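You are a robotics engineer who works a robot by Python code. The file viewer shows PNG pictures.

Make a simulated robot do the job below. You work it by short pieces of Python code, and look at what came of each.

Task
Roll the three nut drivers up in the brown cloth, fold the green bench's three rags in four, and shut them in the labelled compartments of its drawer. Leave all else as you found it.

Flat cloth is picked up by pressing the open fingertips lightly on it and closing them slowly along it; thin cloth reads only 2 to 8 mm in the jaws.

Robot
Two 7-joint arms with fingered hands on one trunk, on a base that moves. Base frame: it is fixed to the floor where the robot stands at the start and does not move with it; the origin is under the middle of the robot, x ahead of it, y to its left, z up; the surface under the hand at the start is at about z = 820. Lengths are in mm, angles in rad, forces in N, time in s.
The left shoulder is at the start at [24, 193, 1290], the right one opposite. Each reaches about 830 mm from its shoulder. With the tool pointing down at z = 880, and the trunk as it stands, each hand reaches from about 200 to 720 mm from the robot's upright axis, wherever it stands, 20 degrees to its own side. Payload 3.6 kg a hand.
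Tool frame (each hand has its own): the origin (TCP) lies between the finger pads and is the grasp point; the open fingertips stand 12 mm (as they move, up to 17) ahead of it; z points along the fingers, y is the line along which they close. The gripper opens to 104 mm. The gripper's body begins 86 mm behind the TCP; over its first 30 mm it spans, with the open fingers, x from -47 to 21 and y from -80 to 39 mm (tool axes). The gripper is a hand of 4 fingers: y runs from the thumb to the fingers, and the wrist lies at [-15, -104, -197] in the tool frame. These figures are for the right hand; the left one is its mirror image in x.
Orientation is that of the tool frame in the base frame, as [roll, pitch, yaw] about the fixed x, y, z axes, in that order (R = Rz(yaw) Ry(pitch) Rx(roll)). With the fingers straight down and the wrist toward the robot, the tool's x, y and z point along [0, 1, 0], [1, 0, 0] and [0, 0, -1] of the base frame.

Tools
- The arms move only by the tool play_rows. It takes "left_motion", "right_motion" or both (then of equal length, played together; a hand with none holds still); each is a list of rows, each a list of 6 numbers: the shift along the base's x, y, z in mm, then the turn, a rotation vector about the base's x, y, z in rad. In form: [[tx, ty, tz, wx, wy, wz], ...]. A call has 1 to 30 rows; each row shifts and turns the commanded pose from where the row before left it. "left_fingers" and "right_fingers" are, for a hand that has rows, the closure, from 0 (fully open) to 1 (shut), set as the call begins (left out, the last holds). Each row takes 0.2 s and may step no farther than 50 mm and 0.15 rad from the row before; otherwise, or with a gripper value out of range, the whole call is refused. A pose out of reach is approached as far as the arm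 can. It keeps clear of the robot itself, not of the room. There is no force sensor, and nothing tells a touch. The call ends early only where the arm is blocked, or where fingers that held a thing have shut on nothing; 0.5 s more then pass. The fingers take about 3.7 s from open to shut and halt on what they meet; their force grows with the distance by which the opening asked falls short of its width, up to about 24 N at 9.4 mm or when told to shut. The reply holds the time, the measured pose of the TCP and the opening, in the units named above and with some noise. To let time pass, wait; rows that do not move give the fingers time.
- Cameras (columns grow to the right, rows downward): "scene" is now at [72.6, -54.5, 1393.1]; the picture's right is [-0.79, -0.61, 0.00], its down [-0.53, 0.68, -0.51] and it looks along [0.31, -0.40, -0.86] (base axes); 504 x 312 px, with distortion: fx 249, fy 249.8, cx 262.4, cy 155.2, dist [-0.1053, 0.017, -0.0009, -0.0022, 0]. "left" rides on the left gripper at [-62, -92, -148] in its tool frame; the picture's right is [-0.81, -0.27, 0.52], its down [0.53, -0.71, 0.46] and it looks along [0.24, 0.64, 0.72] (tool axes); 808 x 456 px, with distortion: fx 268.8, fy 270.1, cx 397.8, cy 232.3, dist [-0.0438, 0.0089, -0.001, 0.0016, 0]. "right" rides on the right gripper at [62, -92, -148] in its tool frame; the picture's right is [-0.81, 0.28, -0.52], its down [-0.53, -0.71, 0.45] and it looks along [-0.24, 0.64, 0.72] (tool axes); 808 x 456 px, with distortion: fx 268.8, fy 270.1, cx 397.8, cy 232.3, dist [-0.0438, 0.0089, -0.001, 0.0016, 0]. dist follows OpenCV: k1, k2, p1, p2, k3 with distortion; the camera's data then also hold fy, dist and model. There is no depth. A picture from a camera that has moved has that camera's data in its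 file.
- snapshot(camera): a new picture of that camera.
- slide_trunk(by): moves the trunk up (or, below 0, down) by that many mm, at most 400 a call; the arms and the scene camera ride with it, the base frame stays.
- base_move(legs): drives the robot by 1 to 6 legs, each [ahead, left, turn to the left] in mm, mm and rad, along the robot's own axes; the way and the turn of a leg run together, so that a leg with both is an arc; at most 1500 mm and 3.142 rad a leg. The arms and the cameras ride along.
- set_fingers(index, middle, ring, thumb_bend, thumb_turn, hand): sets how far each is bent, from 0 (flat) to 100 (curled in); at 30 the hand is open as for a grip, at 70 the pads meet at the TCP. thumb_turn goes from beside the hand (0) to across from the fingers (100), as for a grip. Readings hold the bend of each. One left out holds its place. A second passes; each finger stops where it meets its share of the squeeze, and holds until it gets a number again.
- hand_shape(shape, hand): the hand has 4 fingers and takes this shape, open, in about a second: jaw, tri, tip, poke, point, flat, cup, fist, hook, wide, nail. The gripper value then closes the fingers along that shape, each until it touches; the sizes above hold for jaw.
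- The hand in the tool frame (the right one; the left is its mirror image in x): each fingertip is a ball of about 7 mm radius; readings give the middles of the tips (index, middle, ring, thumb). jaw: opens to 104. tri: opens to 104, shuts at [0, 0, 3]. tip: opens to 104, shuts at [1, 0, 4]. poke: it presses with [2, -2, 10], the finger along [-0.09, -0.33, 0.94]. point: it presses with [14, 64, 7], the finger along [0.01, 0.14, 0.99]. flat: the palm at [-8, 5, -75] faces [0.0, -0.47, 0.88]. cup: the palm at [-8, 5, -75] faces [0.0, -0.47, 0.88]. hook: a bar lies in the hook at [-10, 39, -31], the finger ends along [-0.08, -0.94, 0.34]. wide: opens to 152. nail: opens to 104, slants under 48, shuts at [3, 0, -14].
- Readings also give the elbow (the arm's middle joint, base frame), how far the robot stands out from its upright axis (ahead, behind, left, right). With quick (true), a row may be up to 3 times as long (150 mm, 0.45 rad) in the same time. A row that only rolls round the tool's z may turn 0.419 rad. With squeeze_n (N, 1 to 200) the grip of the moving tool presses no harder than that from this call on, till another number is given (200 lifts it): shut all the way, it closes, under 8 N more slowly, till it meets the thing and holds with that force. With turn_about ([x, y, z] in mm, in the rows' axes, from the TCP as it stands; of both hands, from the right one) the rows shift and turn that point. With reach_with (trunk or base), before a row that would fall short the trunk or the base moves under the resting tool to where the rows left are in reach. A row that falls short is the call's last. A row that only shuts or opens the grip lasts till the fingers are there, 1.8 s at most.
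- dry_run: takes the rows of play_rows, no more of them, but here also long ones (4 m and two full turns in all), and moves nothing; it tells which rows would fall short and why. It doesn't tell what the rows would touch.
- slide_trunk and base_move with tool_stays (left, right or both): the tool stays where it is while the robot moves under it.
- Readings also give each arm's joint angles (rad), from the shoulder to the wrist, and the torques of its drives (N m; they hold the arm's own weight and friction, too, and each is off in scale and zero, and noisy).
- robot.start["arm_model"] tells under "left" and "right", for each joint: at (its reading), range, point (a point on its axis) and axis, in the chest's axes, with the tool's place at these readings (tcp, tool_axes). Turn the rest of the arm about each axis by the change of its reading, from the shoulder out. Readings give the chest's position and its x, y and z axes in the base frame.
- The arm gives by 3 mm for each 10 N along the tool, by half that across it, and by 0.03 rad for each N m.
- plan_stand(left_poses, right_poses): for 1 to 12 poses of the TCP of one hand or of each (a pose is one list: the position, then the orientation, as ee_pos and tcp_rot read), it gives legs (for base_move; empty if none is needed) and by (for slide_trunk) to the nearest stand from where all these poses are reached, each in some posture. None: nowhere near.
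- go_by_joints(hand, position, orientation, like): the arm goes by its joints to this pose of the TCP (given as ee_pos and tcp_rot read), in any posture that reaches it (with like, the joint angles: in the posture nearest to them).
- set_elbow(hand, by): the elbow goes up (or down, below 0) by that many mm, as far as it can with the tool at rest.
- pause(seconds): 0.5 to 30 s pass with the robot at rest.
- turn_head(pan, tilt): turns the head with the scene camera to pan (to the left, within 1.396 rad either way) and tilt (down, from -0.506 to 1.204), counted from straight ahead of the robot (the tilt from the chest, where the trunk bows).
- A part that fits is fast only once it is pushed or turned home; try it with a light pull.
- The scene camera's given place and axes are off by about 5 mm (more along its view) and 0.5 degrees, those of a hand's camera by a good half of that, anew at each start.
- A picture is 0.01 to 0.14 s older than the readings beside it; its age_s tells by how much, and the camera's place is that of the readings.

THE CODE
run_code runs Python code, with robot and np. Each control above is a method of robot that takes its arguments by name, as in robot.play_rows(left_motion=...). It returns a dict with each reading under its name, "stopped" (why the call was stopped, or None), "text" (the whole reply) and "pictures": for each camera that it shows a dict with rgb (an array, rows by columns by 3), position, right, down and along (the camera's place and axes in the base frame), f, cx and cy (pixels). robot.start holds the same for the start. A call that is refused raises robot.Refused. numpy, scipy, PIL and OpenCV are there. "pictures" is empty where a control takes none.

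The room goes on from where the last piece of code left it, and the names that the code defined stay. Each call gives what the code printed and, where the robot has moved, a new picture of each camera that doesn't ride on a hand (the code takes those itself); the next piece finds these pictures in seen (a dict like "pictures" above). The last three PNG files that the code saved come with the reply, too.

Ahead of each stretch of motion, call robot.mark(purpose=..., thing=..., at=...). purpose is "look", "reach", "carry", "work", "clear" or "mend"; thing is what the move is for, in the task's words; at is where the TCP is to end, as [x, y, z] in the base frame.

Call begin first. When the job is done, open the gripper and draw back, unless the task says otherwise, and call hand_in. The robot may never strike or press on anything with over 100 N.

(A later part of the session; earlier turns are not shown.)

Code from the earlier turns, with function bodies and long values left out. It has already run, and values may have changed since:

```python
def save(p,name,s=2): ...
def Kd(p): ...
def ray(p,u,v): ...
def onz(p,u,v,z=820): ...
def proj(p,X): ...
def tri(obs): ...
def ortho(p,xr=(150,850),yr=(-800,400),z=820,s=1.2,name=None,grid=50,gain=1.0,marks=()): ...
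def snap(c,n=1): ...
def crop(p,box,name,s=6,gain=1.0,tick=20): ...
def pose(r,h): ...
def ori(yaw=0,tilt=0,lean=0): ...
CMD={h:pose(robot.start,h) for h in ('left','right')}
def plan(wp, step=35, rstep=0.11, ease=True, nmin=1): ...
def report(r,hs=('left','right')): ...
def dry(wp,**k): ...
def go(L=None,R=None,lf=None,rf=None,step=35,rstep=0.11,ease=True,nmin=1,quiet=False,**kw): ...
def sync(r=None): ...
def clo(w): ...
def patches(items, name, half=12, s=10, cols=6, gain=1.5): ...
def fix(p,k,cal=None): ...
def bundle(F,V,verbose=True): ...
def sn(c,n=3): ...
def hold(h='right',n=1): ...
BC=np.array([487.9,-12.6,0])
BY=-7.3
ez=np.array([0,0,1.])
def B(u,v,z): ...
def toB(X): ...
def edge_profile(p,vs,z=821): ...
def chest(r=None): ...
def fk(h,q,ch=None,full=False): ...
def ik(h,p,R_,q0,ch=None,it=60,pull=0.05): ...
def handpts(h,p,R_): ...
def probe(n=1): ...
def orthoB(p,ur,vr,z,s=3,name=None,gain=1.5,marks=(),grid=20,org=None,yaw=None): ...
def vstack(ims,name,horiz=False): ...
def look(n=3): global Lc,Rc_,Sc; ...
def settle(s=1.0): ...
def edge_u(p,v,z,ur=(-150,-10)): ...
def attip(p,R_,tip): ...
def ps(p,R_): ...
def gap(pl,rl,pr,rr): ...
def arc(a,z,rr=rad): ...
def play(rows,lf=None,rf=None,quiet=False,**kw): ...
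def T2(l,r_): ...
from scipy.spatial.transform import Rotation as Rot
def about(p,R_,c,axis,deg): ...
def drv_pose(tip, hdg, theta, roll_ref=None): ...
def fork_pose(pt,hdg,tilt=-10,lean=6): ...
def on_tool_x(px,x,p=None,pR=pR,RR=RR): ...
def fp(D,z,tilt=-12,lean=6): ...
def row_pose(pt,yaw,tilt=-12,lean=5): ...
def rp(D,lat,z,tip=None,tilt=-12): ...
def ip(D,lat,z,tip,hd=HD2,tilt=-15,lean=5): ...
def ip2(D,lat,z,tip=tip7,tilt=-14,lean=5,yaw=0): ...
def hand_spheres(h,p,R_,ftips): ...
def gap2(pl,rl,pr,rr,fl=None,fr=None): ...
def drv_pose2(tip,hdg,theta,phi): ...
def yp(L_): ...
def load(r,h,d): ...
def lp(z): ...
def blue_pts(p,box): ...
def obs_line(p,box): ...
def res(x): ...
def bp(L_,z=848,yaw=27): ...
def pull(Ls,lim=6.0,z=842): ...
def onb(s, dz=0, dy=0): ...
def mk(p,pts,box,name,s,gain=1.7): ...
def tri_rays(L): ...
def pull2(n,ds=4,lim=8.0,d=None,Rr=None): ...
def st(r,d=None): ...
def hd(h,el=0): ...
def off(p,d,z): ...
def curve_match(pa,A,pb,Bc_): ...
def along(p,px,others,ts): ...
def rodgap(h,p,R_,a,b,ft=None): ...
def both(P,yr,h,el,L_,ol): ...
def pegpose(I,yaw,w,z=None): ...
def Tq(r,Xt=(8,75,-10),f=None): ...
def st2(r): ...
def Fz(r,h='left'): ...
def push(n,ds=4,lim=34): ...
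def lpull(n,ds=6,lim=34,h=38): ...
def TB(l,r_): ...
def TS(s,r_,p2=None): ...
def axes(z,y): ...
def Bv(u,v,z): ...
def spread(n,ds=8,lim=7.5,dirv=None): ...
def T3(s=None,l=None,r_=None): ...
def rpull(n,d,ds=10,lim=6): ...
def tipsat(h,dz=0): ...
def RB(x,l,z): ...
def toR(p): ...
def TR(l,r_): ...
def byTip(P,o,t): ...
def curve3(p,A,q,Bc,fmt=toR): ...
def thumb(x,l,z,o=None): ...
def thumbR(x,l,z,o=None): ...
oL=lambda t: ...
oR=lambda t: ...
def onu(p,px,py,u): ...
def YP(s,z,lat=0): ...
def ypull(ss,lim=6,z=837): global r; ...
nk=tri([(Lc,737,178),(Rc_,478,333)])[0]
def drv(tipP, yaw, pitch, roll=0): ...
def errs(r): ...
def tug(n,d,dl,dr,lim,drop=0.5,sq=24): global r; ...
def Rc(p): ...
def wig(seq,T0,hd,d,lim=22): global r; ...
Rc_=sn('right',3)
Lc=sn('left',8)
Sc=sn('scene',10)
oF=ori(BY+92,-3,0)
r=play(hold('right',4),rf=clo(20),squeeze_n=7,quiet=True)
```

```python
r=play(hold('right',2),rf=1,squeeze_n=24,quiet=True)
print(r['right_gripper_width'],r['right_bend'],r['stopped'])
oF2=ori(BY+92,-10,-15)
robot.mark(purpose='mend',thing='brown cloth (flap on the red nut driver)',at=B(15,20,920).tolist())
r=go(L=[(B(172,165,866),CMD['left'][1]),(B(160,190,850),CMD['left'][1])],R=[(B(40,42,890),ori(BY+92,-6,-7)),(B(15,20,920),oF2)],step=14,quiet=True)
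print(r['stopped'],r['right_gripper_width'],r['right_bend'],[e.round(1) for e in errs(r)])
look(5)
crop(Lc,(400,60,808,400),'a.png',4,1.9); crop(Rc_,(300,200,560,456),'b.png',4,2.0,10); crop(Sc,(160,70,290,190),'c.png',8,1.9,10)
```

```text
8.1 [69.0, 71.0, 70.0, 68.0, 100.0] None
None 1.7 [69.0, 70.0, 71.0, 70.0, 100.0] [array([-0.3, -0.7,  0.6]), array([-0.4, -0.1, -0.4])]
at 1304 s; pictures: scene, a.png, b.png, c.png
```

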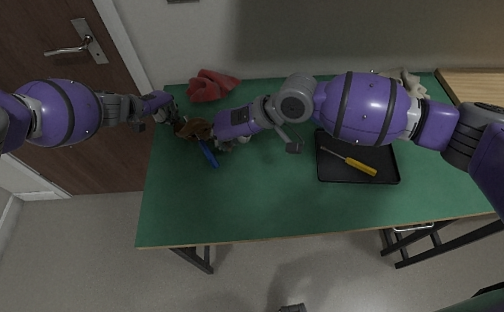

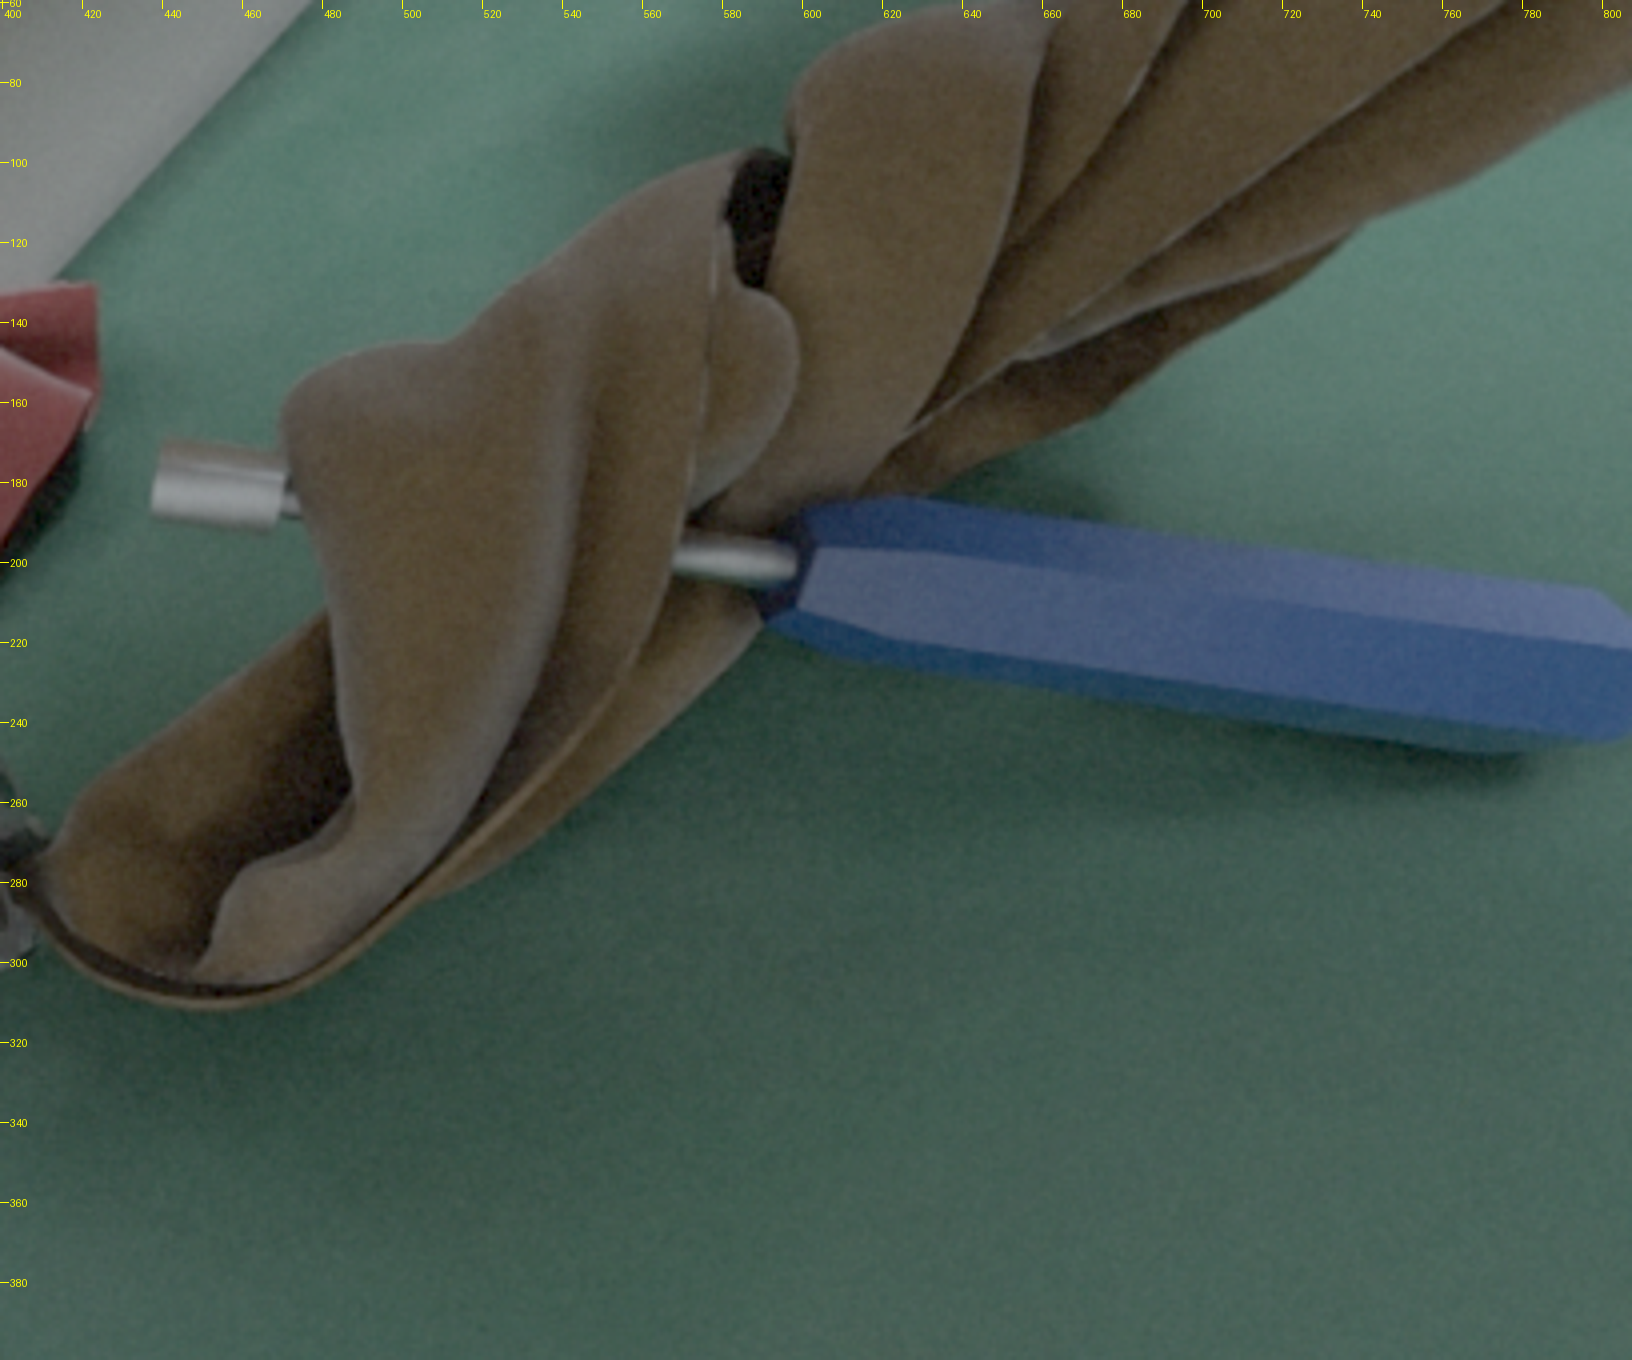

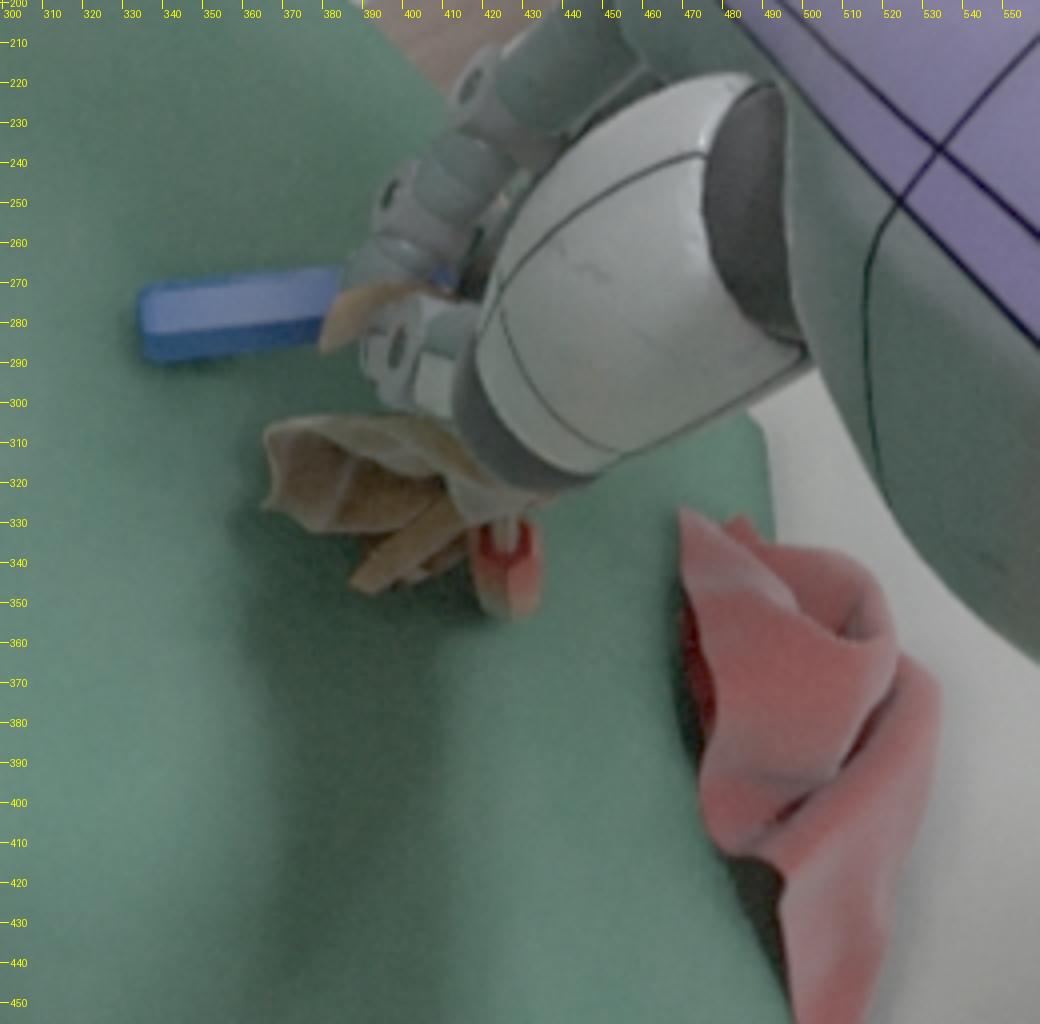

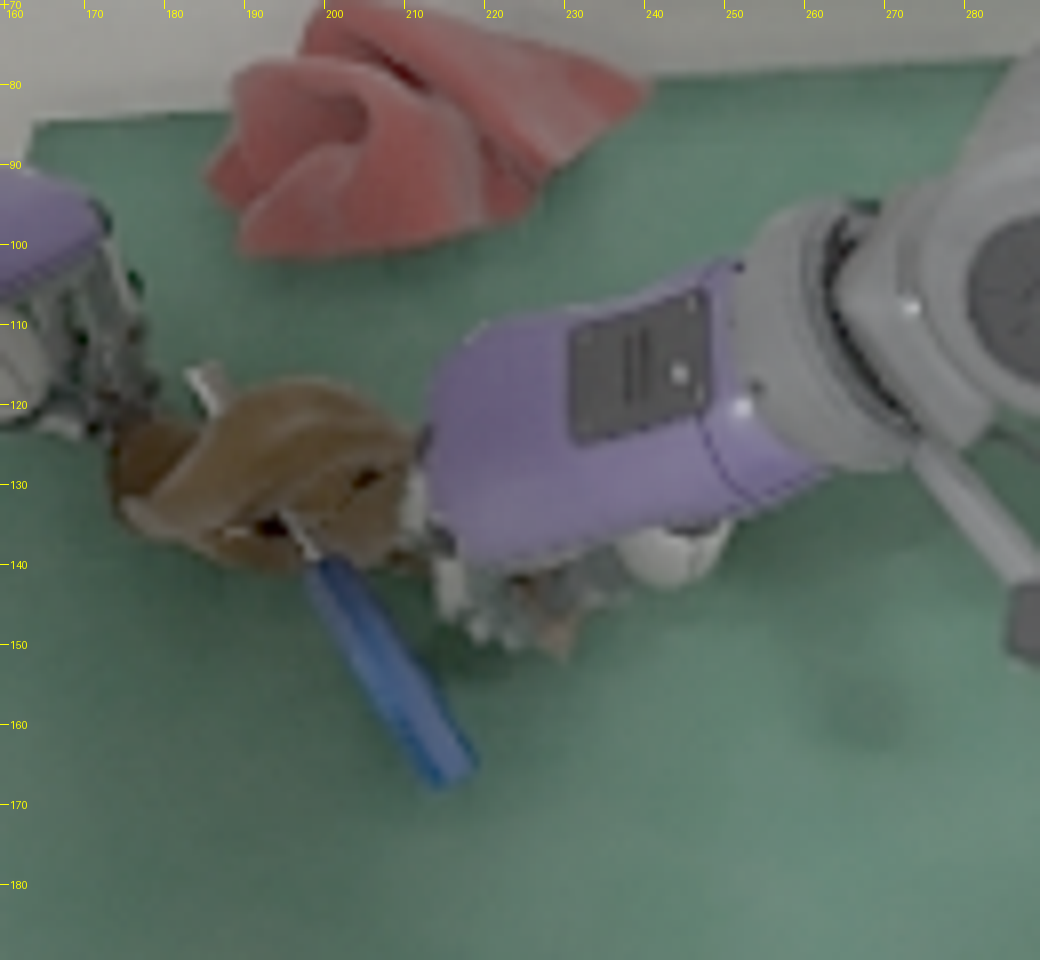

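```python
crop(Lc,(400,0,808,260),'a.png',4,1.9); save(Rc_,'r.png',2)
print(toB(onz(Rc_,426,352,829)).round())
```

```text
[155.  58. 829.]
at 1304 s; pictures: a.png, r.png
```

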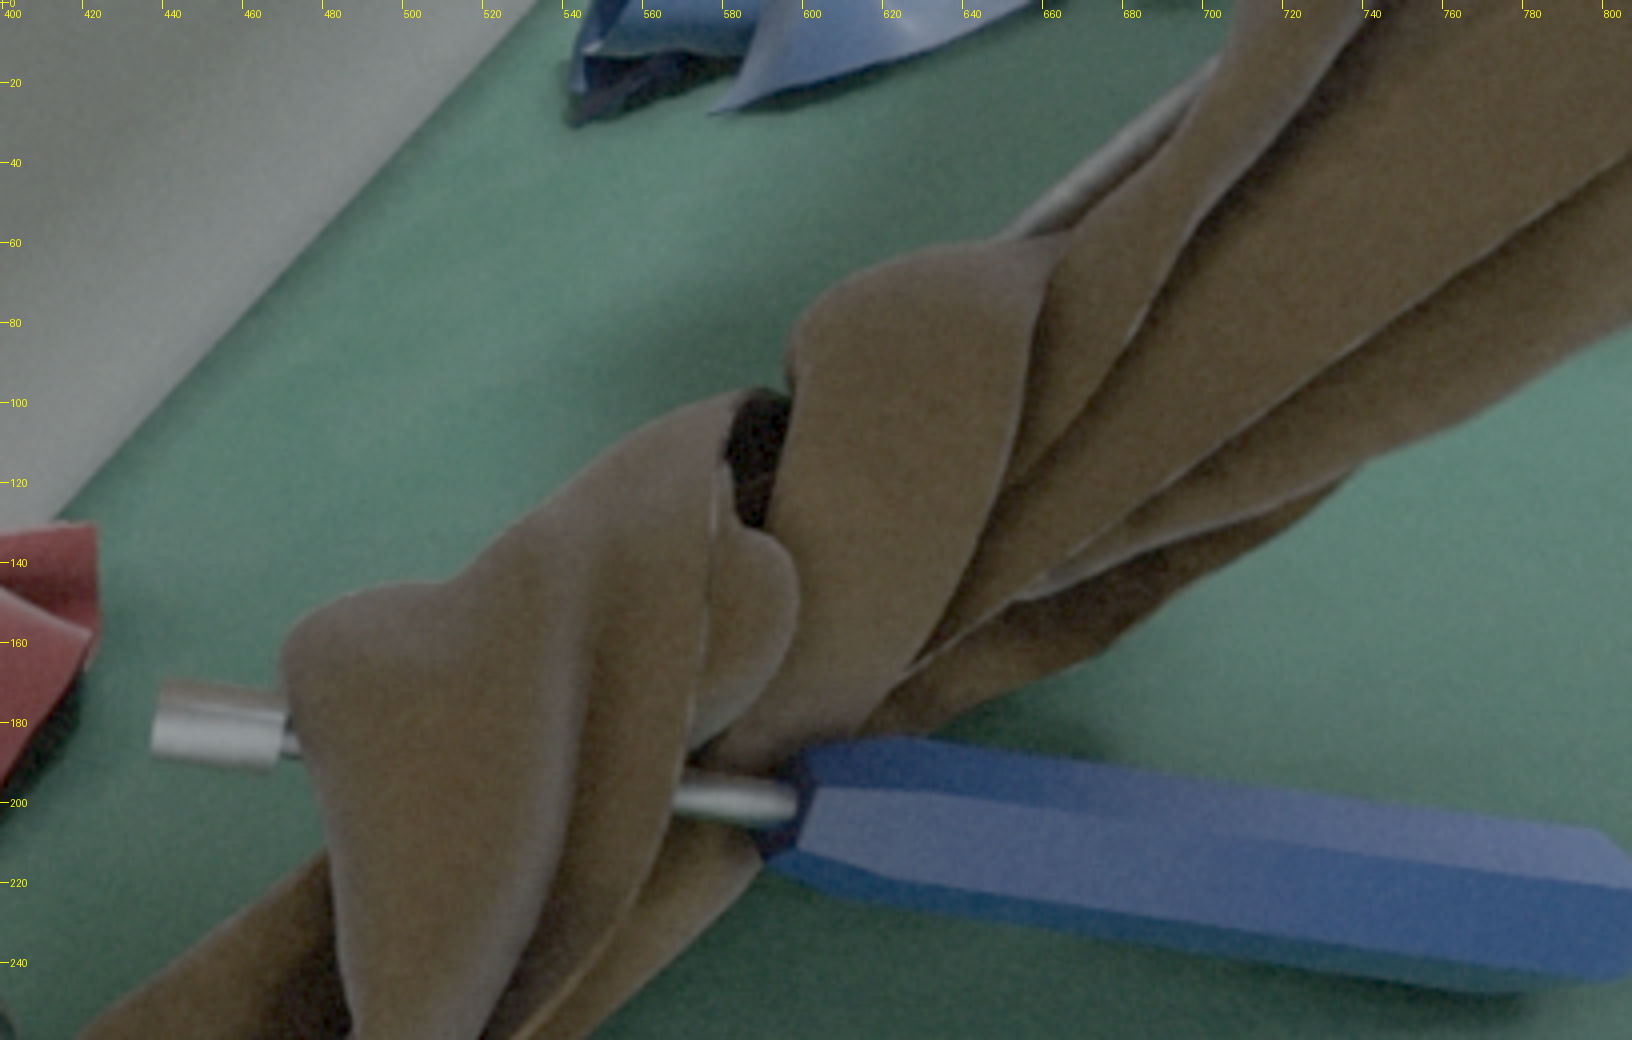

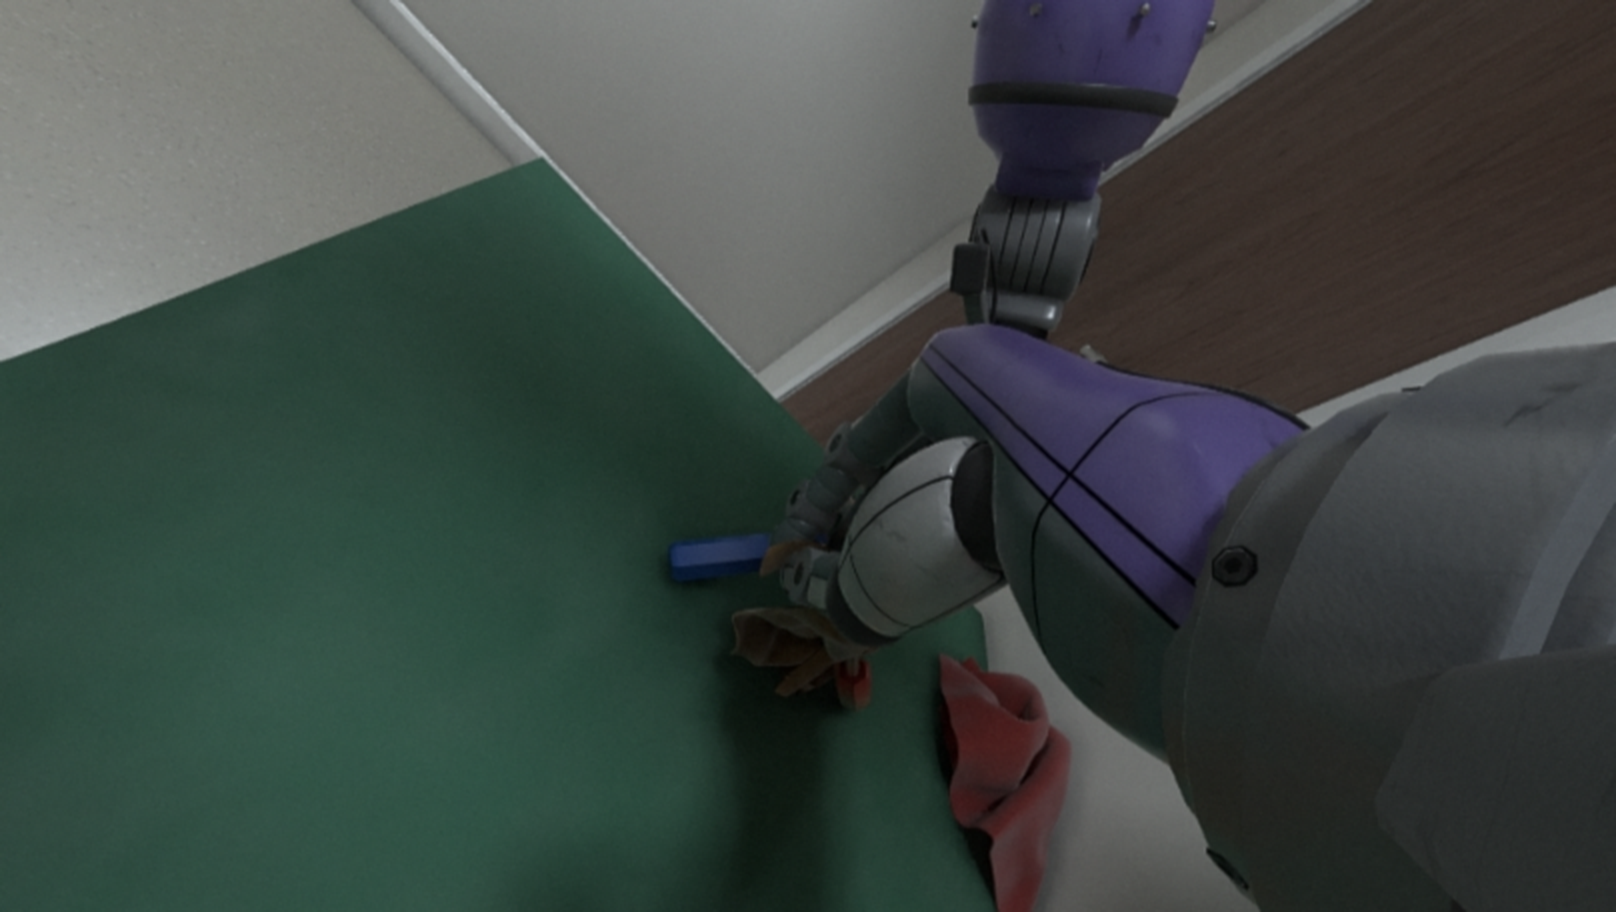

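```python
robot.mark(purpose='mend',thing='brown cloth',at=B(62,215,852).tolist())
oL=ori(BY-55,-10,-4)
dry({'left':[(B(62,215,852),oL)]})
r=go(L=[(B(115,207,856),ori(BY-42,-10,-4)),(B(62,215,852),oL)],step=16,quiet=True)
print(r['stopped'],r['right_gripper_width'],r['right_bend'],[e.round(1) for e in errs(r)])
look(5)
crop(Lc,(300,0,808,400),'a.png',3,1.9); crop(Rc_,(300,200,560,456),'b.png',4,2.0,10); crop(Sc,(150,70,290,200),'c.png',8,1.9,10)
```

```text
dry 5 every row is in reach
left fingertips at the last pose, as now bent (base frame): [[572.0, 185.0, 848.0], [586.0, 196.0, 849.0], [602.0, 205.0, 849.0], [575.0, 197.0, 849.0]]
None 1.7 [69.0, 70.0, 71.0, 70.0, 100.0] [array([-0.6, -0.3,  0.6]), array([-0.7,  0.4,  0.3])]
at 1306 s; pictures: scene, a.png, b.png, c.png
```

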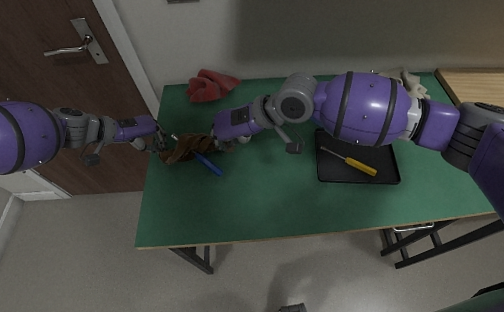

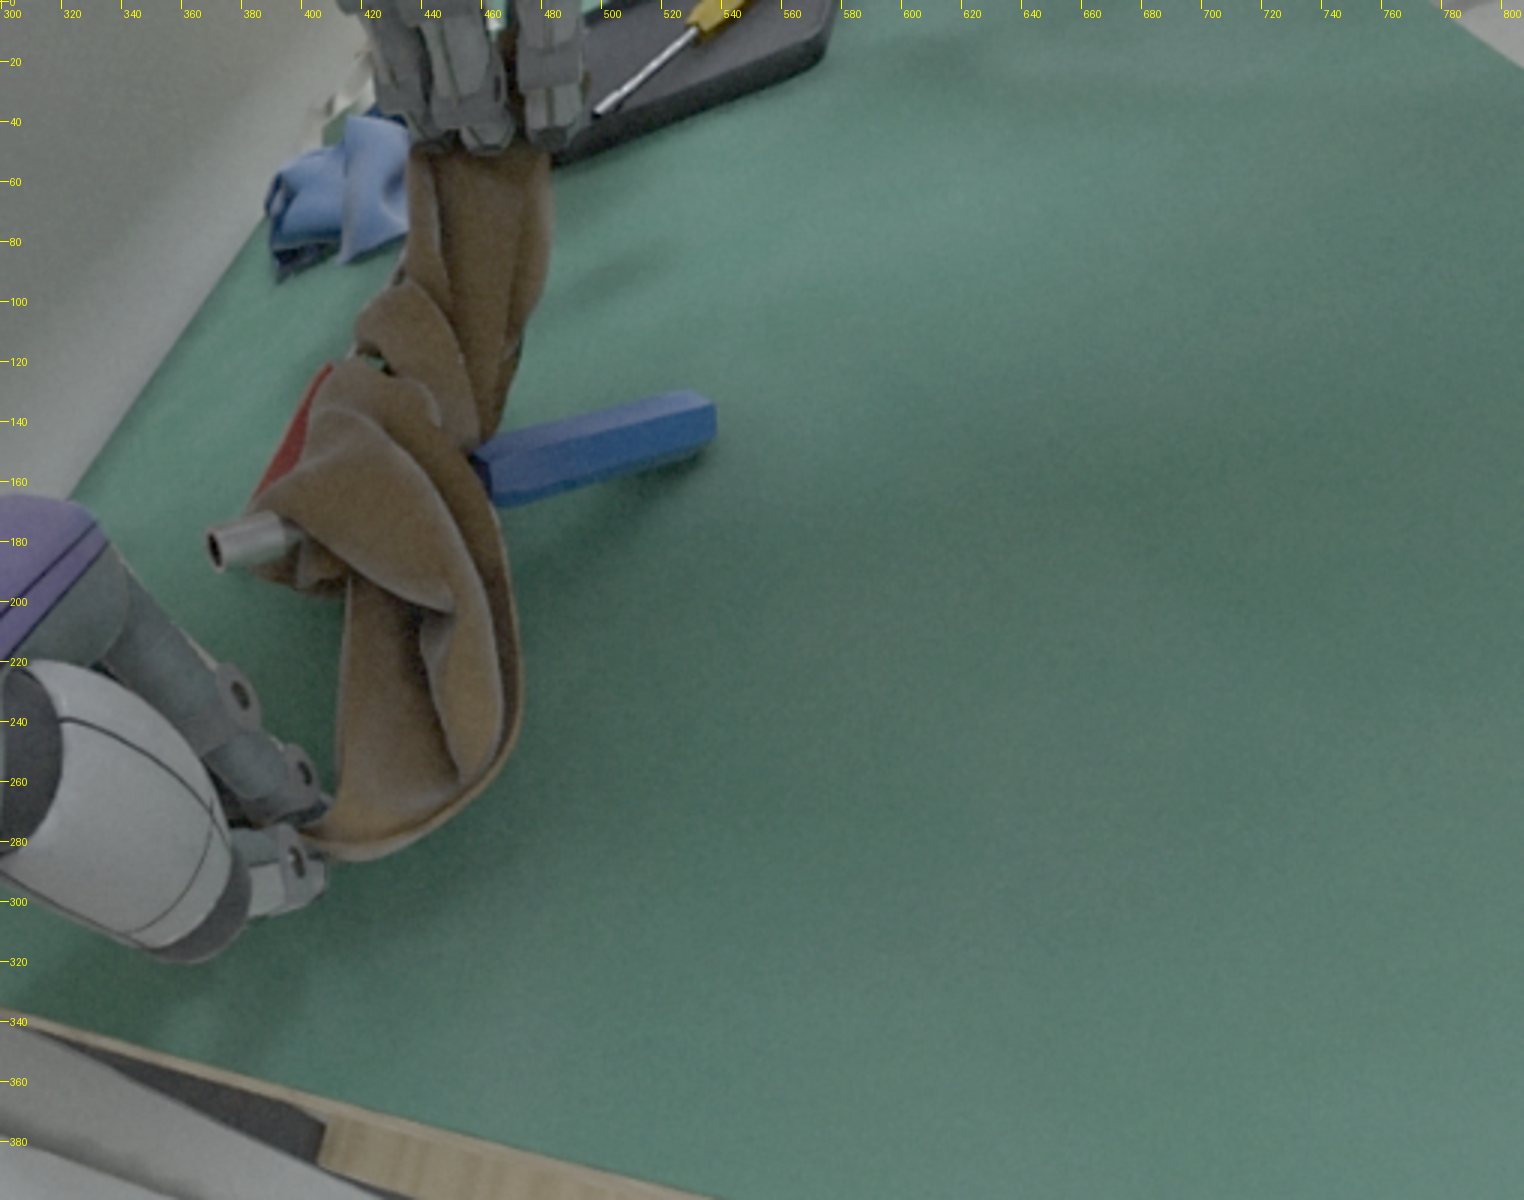

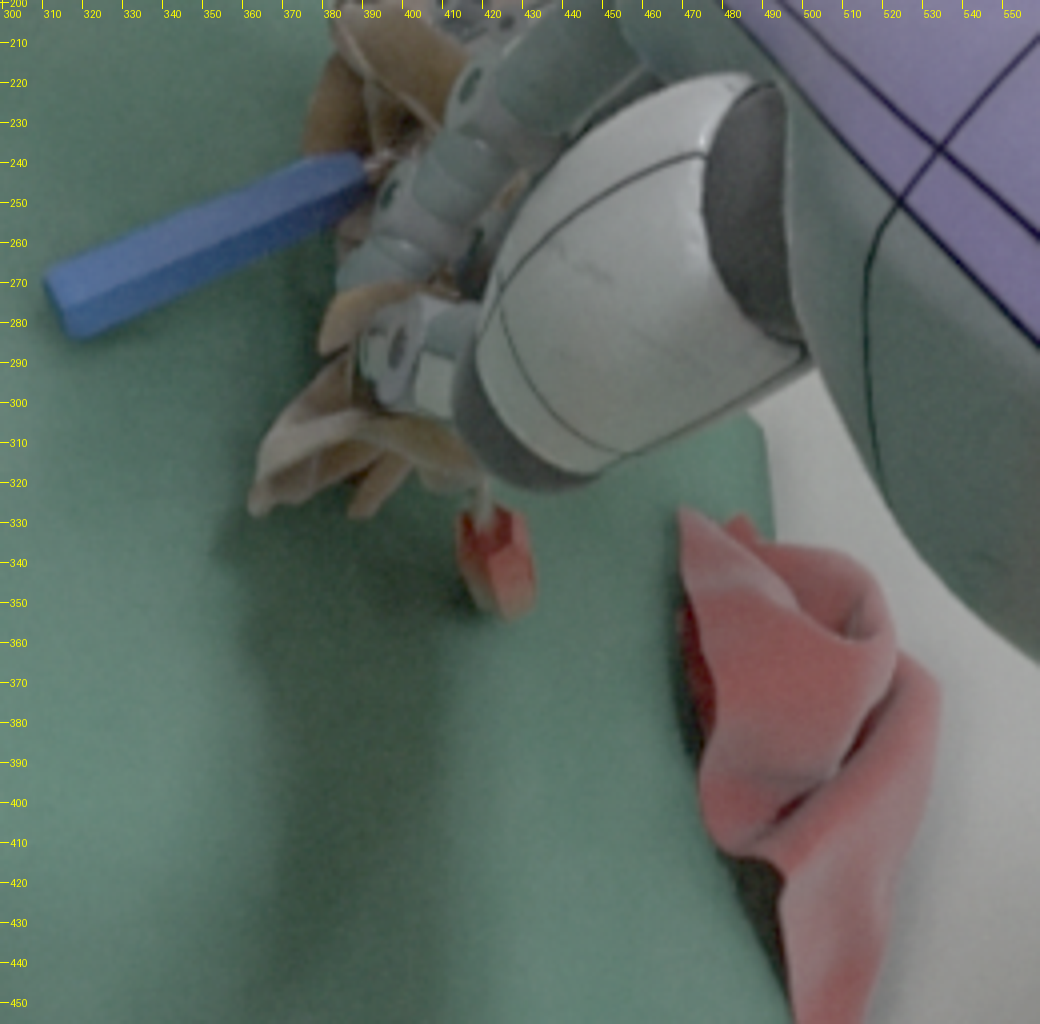

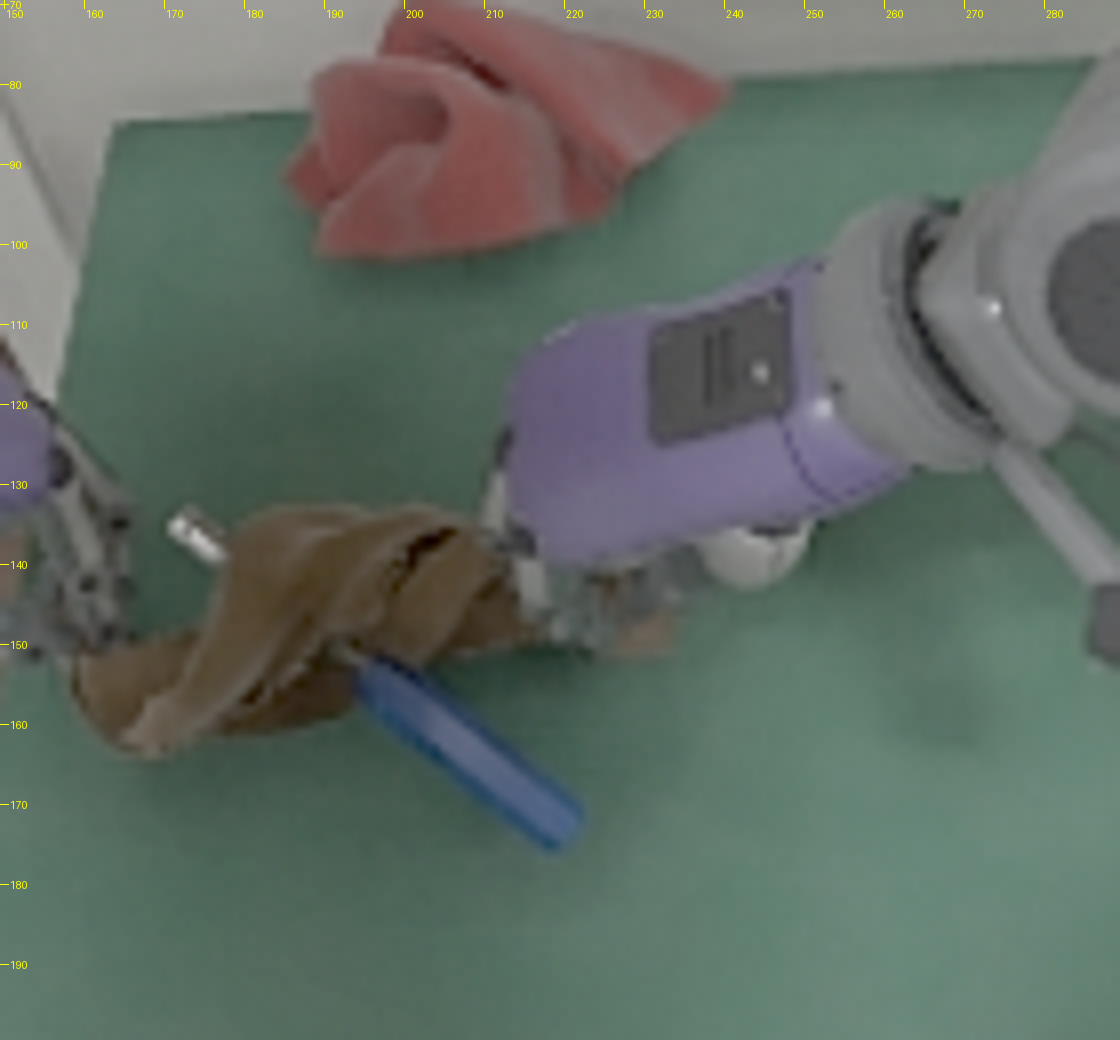

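```python
bt=onz(Rc_,426,349,829); print(toB(bt).round())
d=ray(Rc_,420.5,333); o=np.array(Rc_['position'])
for t in np.arange(150,330,1.0):
    X=o+d*t
    if abs(np.linalg.norm(X-bt)-86)<0.5: print(t,toB(X).round()); nk=X if t<300 else nk
ax=(nk-bt)/np.linalg.norm(nk-bt); print(toB(BC+ax).round(2))
def gripOri(h,ax,tilt=0):
    # tool x along the driver (index toward +ax), fingers as far down as possible, then tilted about the driver
    x=ax if h=='right' else -ax
    z=-ez-x*(-ez@x); z/=np.linalg.norm(z); y=np.cross(z,x)
    return Rot.from_rotvec(x*np.radians(tilt))*Rot.from_matrix(np.c_[x,y,z])
for tl in (0,-15,-30):
    oG=gripOri('left',ax,tl); print(tl,'z',toB(BC+oG.apply([0,0,1])).round(2),'y',toB(BC+oG.apply([0,1,0])).round(2))
    P=nk-oG.apply([0,0,3])
    print(gap2(P,oG,*CMD['right']))
    dry({'left':[(B(110,150,930),ori(BY-65,-10,-10)),(P-oG.apply([0,0,50]),oG),(P,oG)]})
```

```text
[155.  61. 829.]
264.0 [ 88.  33. 877.]
[-0.77 -0.32  0.56]
0 z [-0.51 -0.22 -0.83] y [ 0.39 -0.92 -0.  ]
(np.float64(46.9), 1, 10)
dry 11 left hand would fall short: row 7, 8, 9 (row 7: the arm is stretched; short by 26.0 mm and 0.105 rad; the last pose is in reach with the trunk moved by -150.0 mm; with reach_with the robot looks for a place from which the rows are in reach)
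left fingertips at the last pose, as now bent (base frame): [[574.0, 4.0, 880.0], [588.0, 11.0, 872.0], [603.0, 16.0, 863.0], [579.0, 15.0, 878.0]]
-15 z [-0.39 -0.45 -0.8 ] y [ 0.51 -0.83  0.22]
(np.float64(45.4), 1, 10)
dry 10 left hand would fall short: row 6, 7, 8 (row 6: the arm is stretched; short by 3.0 mm and 0.017 rad; the last pose is in reach with the trunk moved by -100.0 mm; with reach_with the robot looks for a place from which the rows are in reach)
left fingertips at the last pose, as now bent (base frame): [[574.0, 3.0, 881.0], [588.0, 11.0, 872.0], [603.0, 17.0, 863.0], [578.0, 14.0, 877.0]]
-30 z [-0.25 -0.65 -0.72] y [ 0.59 -0.69  0.42]
(np.float64(44.2), 1, 10)
dry 11 left hand would fall short: row 8, 9 (row 8: the arm is stretched; short by 12.0 mm and 0.087 rad; the last pose is in reach with the trunk moved by -100.0 mm; with reach_with the robot looks for a place from which the rows are in reach)
left fingertips at the last pose, as now bent (base frame): [[575.0, 3.0, 882.0], [589.0, 11.0, 872.0], [603.0, 17.0, 863.0], [578.0, 14.0, 876.0]]
at 1306 s; pictures: scene
```

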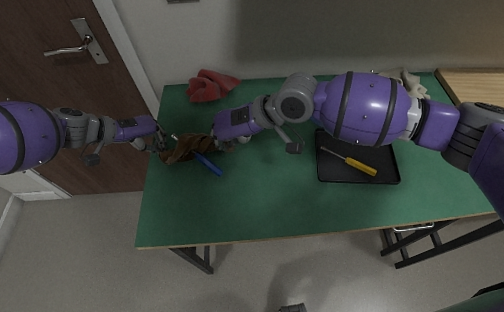

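```python
sh=Bv(-80,0,-10)
ax2=Bv(-0.83,-0.27,0.48); ax2/=np.linalg.norm(ax2); nk2=B(2,36,870)
dry({'right':[(CMD['right'][0]+sh,CMD['right'][1]),(CMD['right'][0]+sh+ax2*30,CMD['right'][1])]})
for tl in (-10,-20):
    oG=gripOri('left',ax2,tl); P=nk2-oG.apply([0,0,3])
    print(gap2(P,oG,CMD['right'][0]+sh,CMD['right'][1]))
    dry({'left':[(B(-18,215,852),CMD['left'][1]),(B(10,160,930),ori(BY-65,-10,-10)),(P-oG.apply([0,0,50]),oG),(P,oG),(P-Bv(-0.83,-0.27,0.1)*50,oG)]})
```

```text
dry 4 every row is in reach
right fingertips at the last pose, as now bent (base frame): [[396.0, 21.0, 921.0], [413.0, 16.0, 926.0], [427.0, 10.0, 931.0], [402.0, 10.0, 925.0]]
(np.float64(36.6), 1, 10)
dry 13 every row is in reach
left fingertips at the last pose, as now bent (base frame): [[531.0, 26.0, 868.0], [546.0, 32.0, 860.0], [562.0, 36.0, 853.0], [537.0, 36.0, 865.0]]
(np.float64(35.9), 1, 10)
dry 13 every row is in reach
left fingertips at the last pose, as now bent (base frame): [[531.0, 25.0, 869.0], [546.0, 32.0, 861.0], [562.0, 36.0, 853.0], [536.0, 36.0, 864.0]]
at 1306 s; pictures: scene
```

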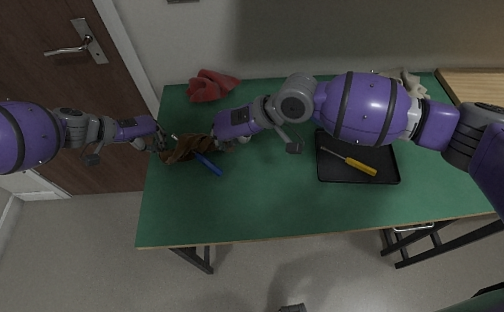

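```python
robot.mark(purpose='mend',thing='brown cloth',at=B(-25,205,843).tolist())
r=go(L=[(B(-25,205,843),CMD['left'][1])],R=[(CMD['right'][0]+sh,CMD['right'][1])],step=16,quiet=True)
print(r['stopped'],r['right_gripper_width'],[e.round(1) for e in errs(r)])
r=play(hold('left',2),lf=clo(44),quiet=True); print(r['stopped'],r['left_gripper_width'])
look(3)
bt=onz(Rc_,426,349,829)
crop(Lc,(300,0,808,400),'a.png',3,1.9); crop(Rc_,(260,160,560,456),'b.png',4,2.0,10); crop(Sc,(130,90,290,230),'c.png',7,1.9,10)
```

```text
None 1.7 [array([0. , 0.3, 0.2]), array([-0.2,  0.2, -0. ])]
None 44.5
at 1309 s; pictures: scene, a.png, b.png, c.png
```

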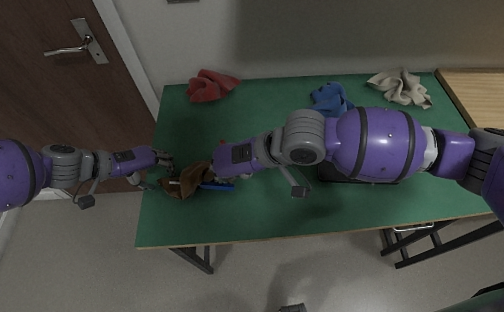

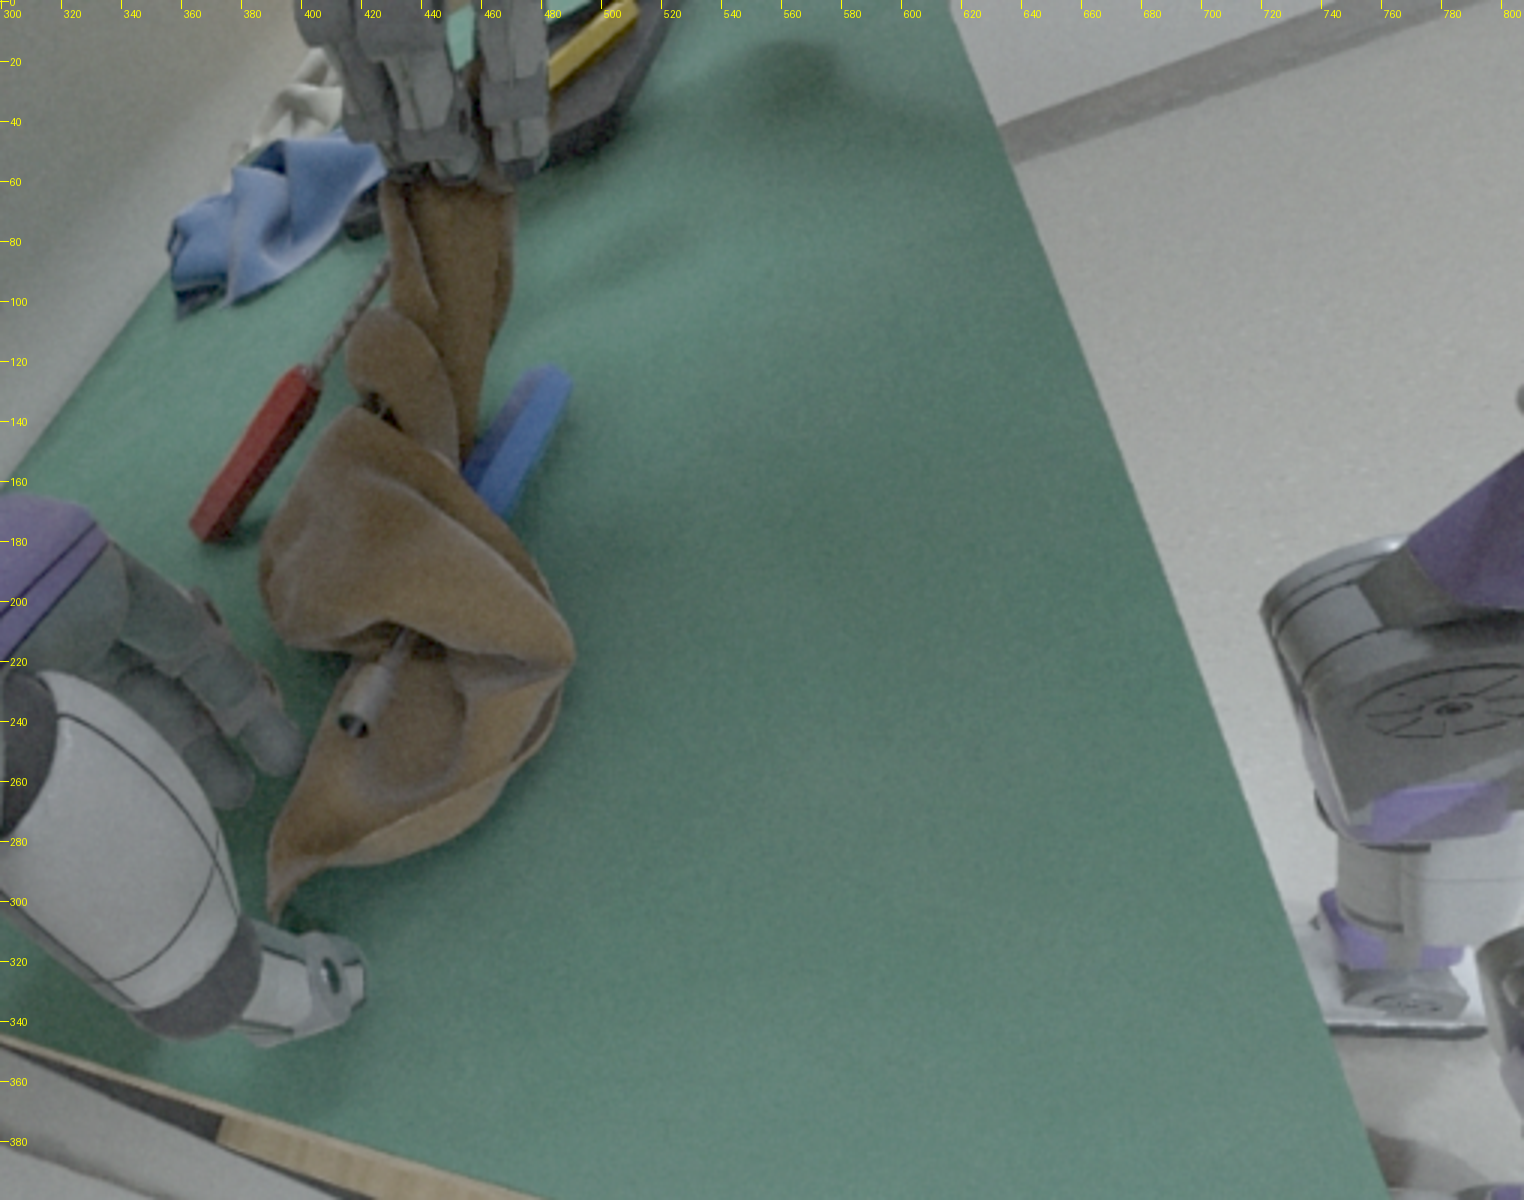

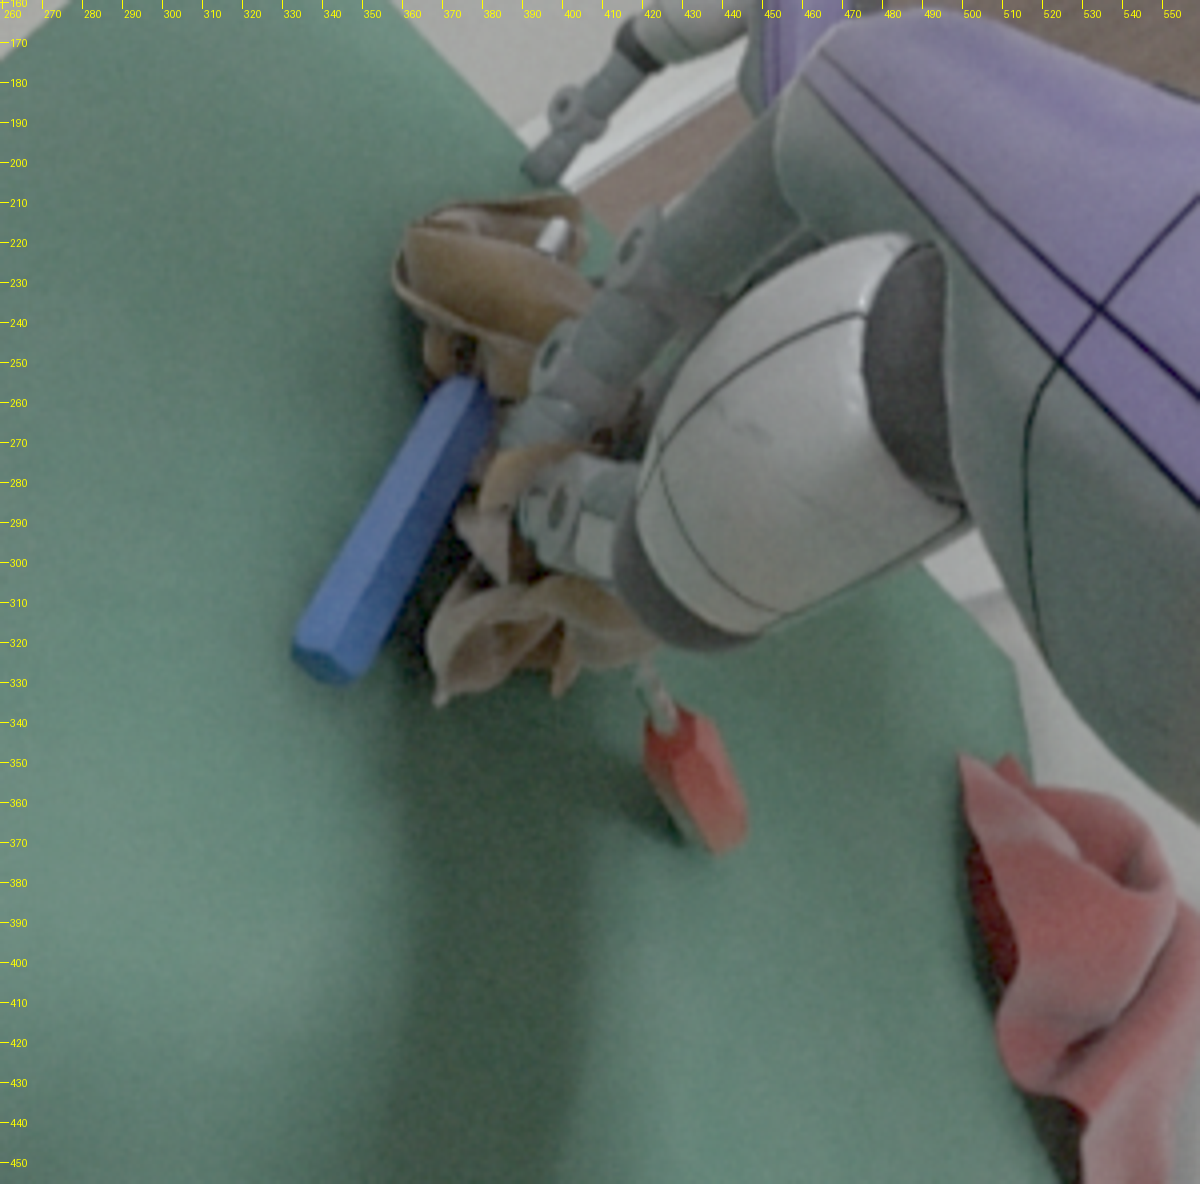

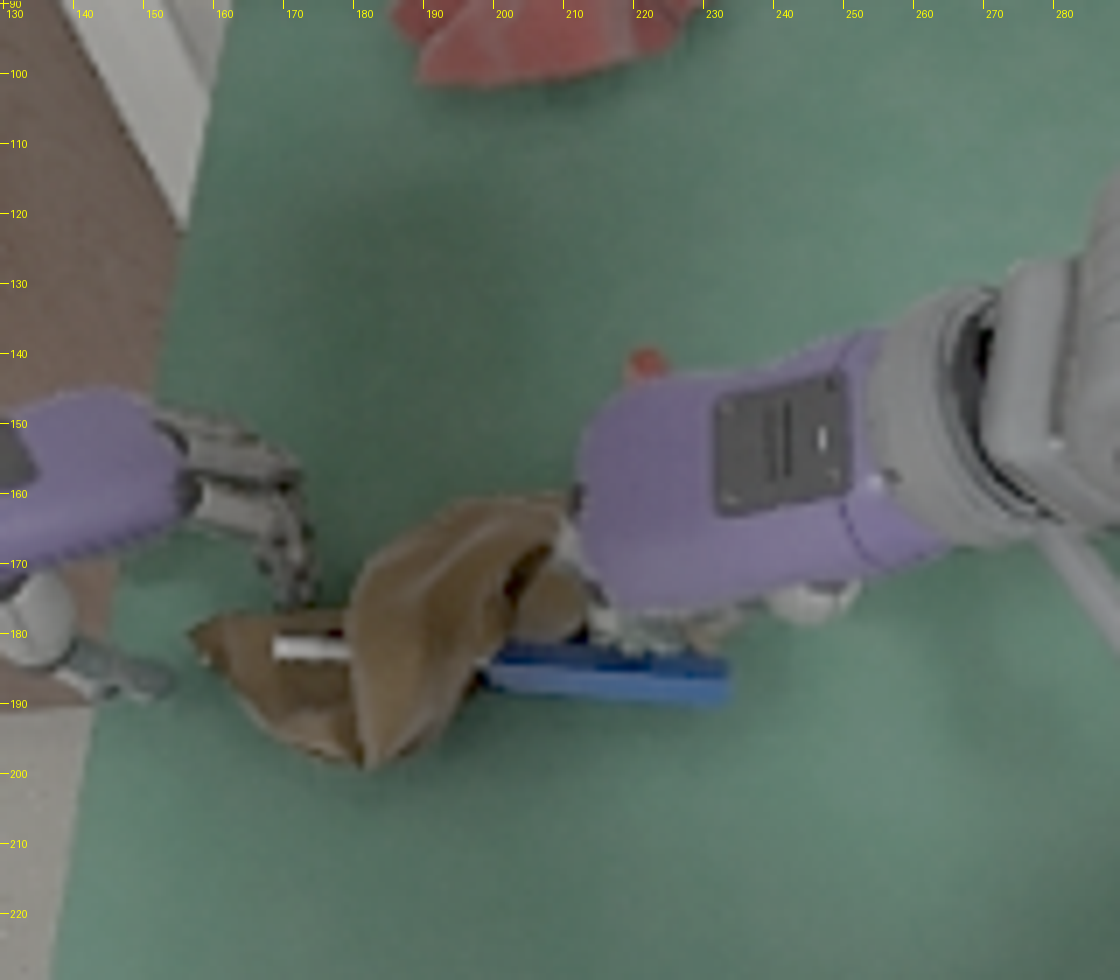

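```python
nk,e1=tri([(Lc,402.5,125.5),(Rc_,425.5,341)]); bt,e2=tri([(Lc,367,178),(Rc_,438,366)])
print(toB(nk).round(1),e1,toB(bt).round(1),e2,np.linalg.norm(nk-bt))
ax=(nk-bt)/np.linalg.norm(nk-bt); print(toB(BC+ax).round(2))
oG=gripOri('left',ax,-12); P=nk-oG.apply([0,0,1])
print(gap2(P,oG,*CMD['right']),gap2(P-oG.apply([0,0,40]),oG,*CMD['right']))
wp=[(B(-18,208,890),CMD['left'][1]),(B(25,130,935),ori(BY-68,-10,-15)),(P-oG.apply([0,0,38]),oG)]
dry({'left':wp+[(P,oG),(P-ax*40,oG)]})
```

```text
[ 19.9  30.9 866. ] [1.2, 1.2] [ 95.4  48.7 823.8] [0.8, 0.8] 88.30604426961688
[-0.85 -0.2   0.48]
(np.float64(63.7), 1, 10) (np.float64(64.5), 0, 10)
dry 11 left hand would fall short: row 11 (row 11: the arm is stretched; short by 20.0 mm and 0.0 rad; the last pose is in reach with the trunk moved by -100.0 mm; with reach_with the robot looks for a place from which the rows are in reach)
left fingertips at the last pose, as now bent (base frame): [[546.0, -10.0, 852.0], [561.0, -8.0, 844.0], [577.0, -7.0, 840.0], [540.0, 48.0, 839.0]]
at 1309 s; pictures: scene
```

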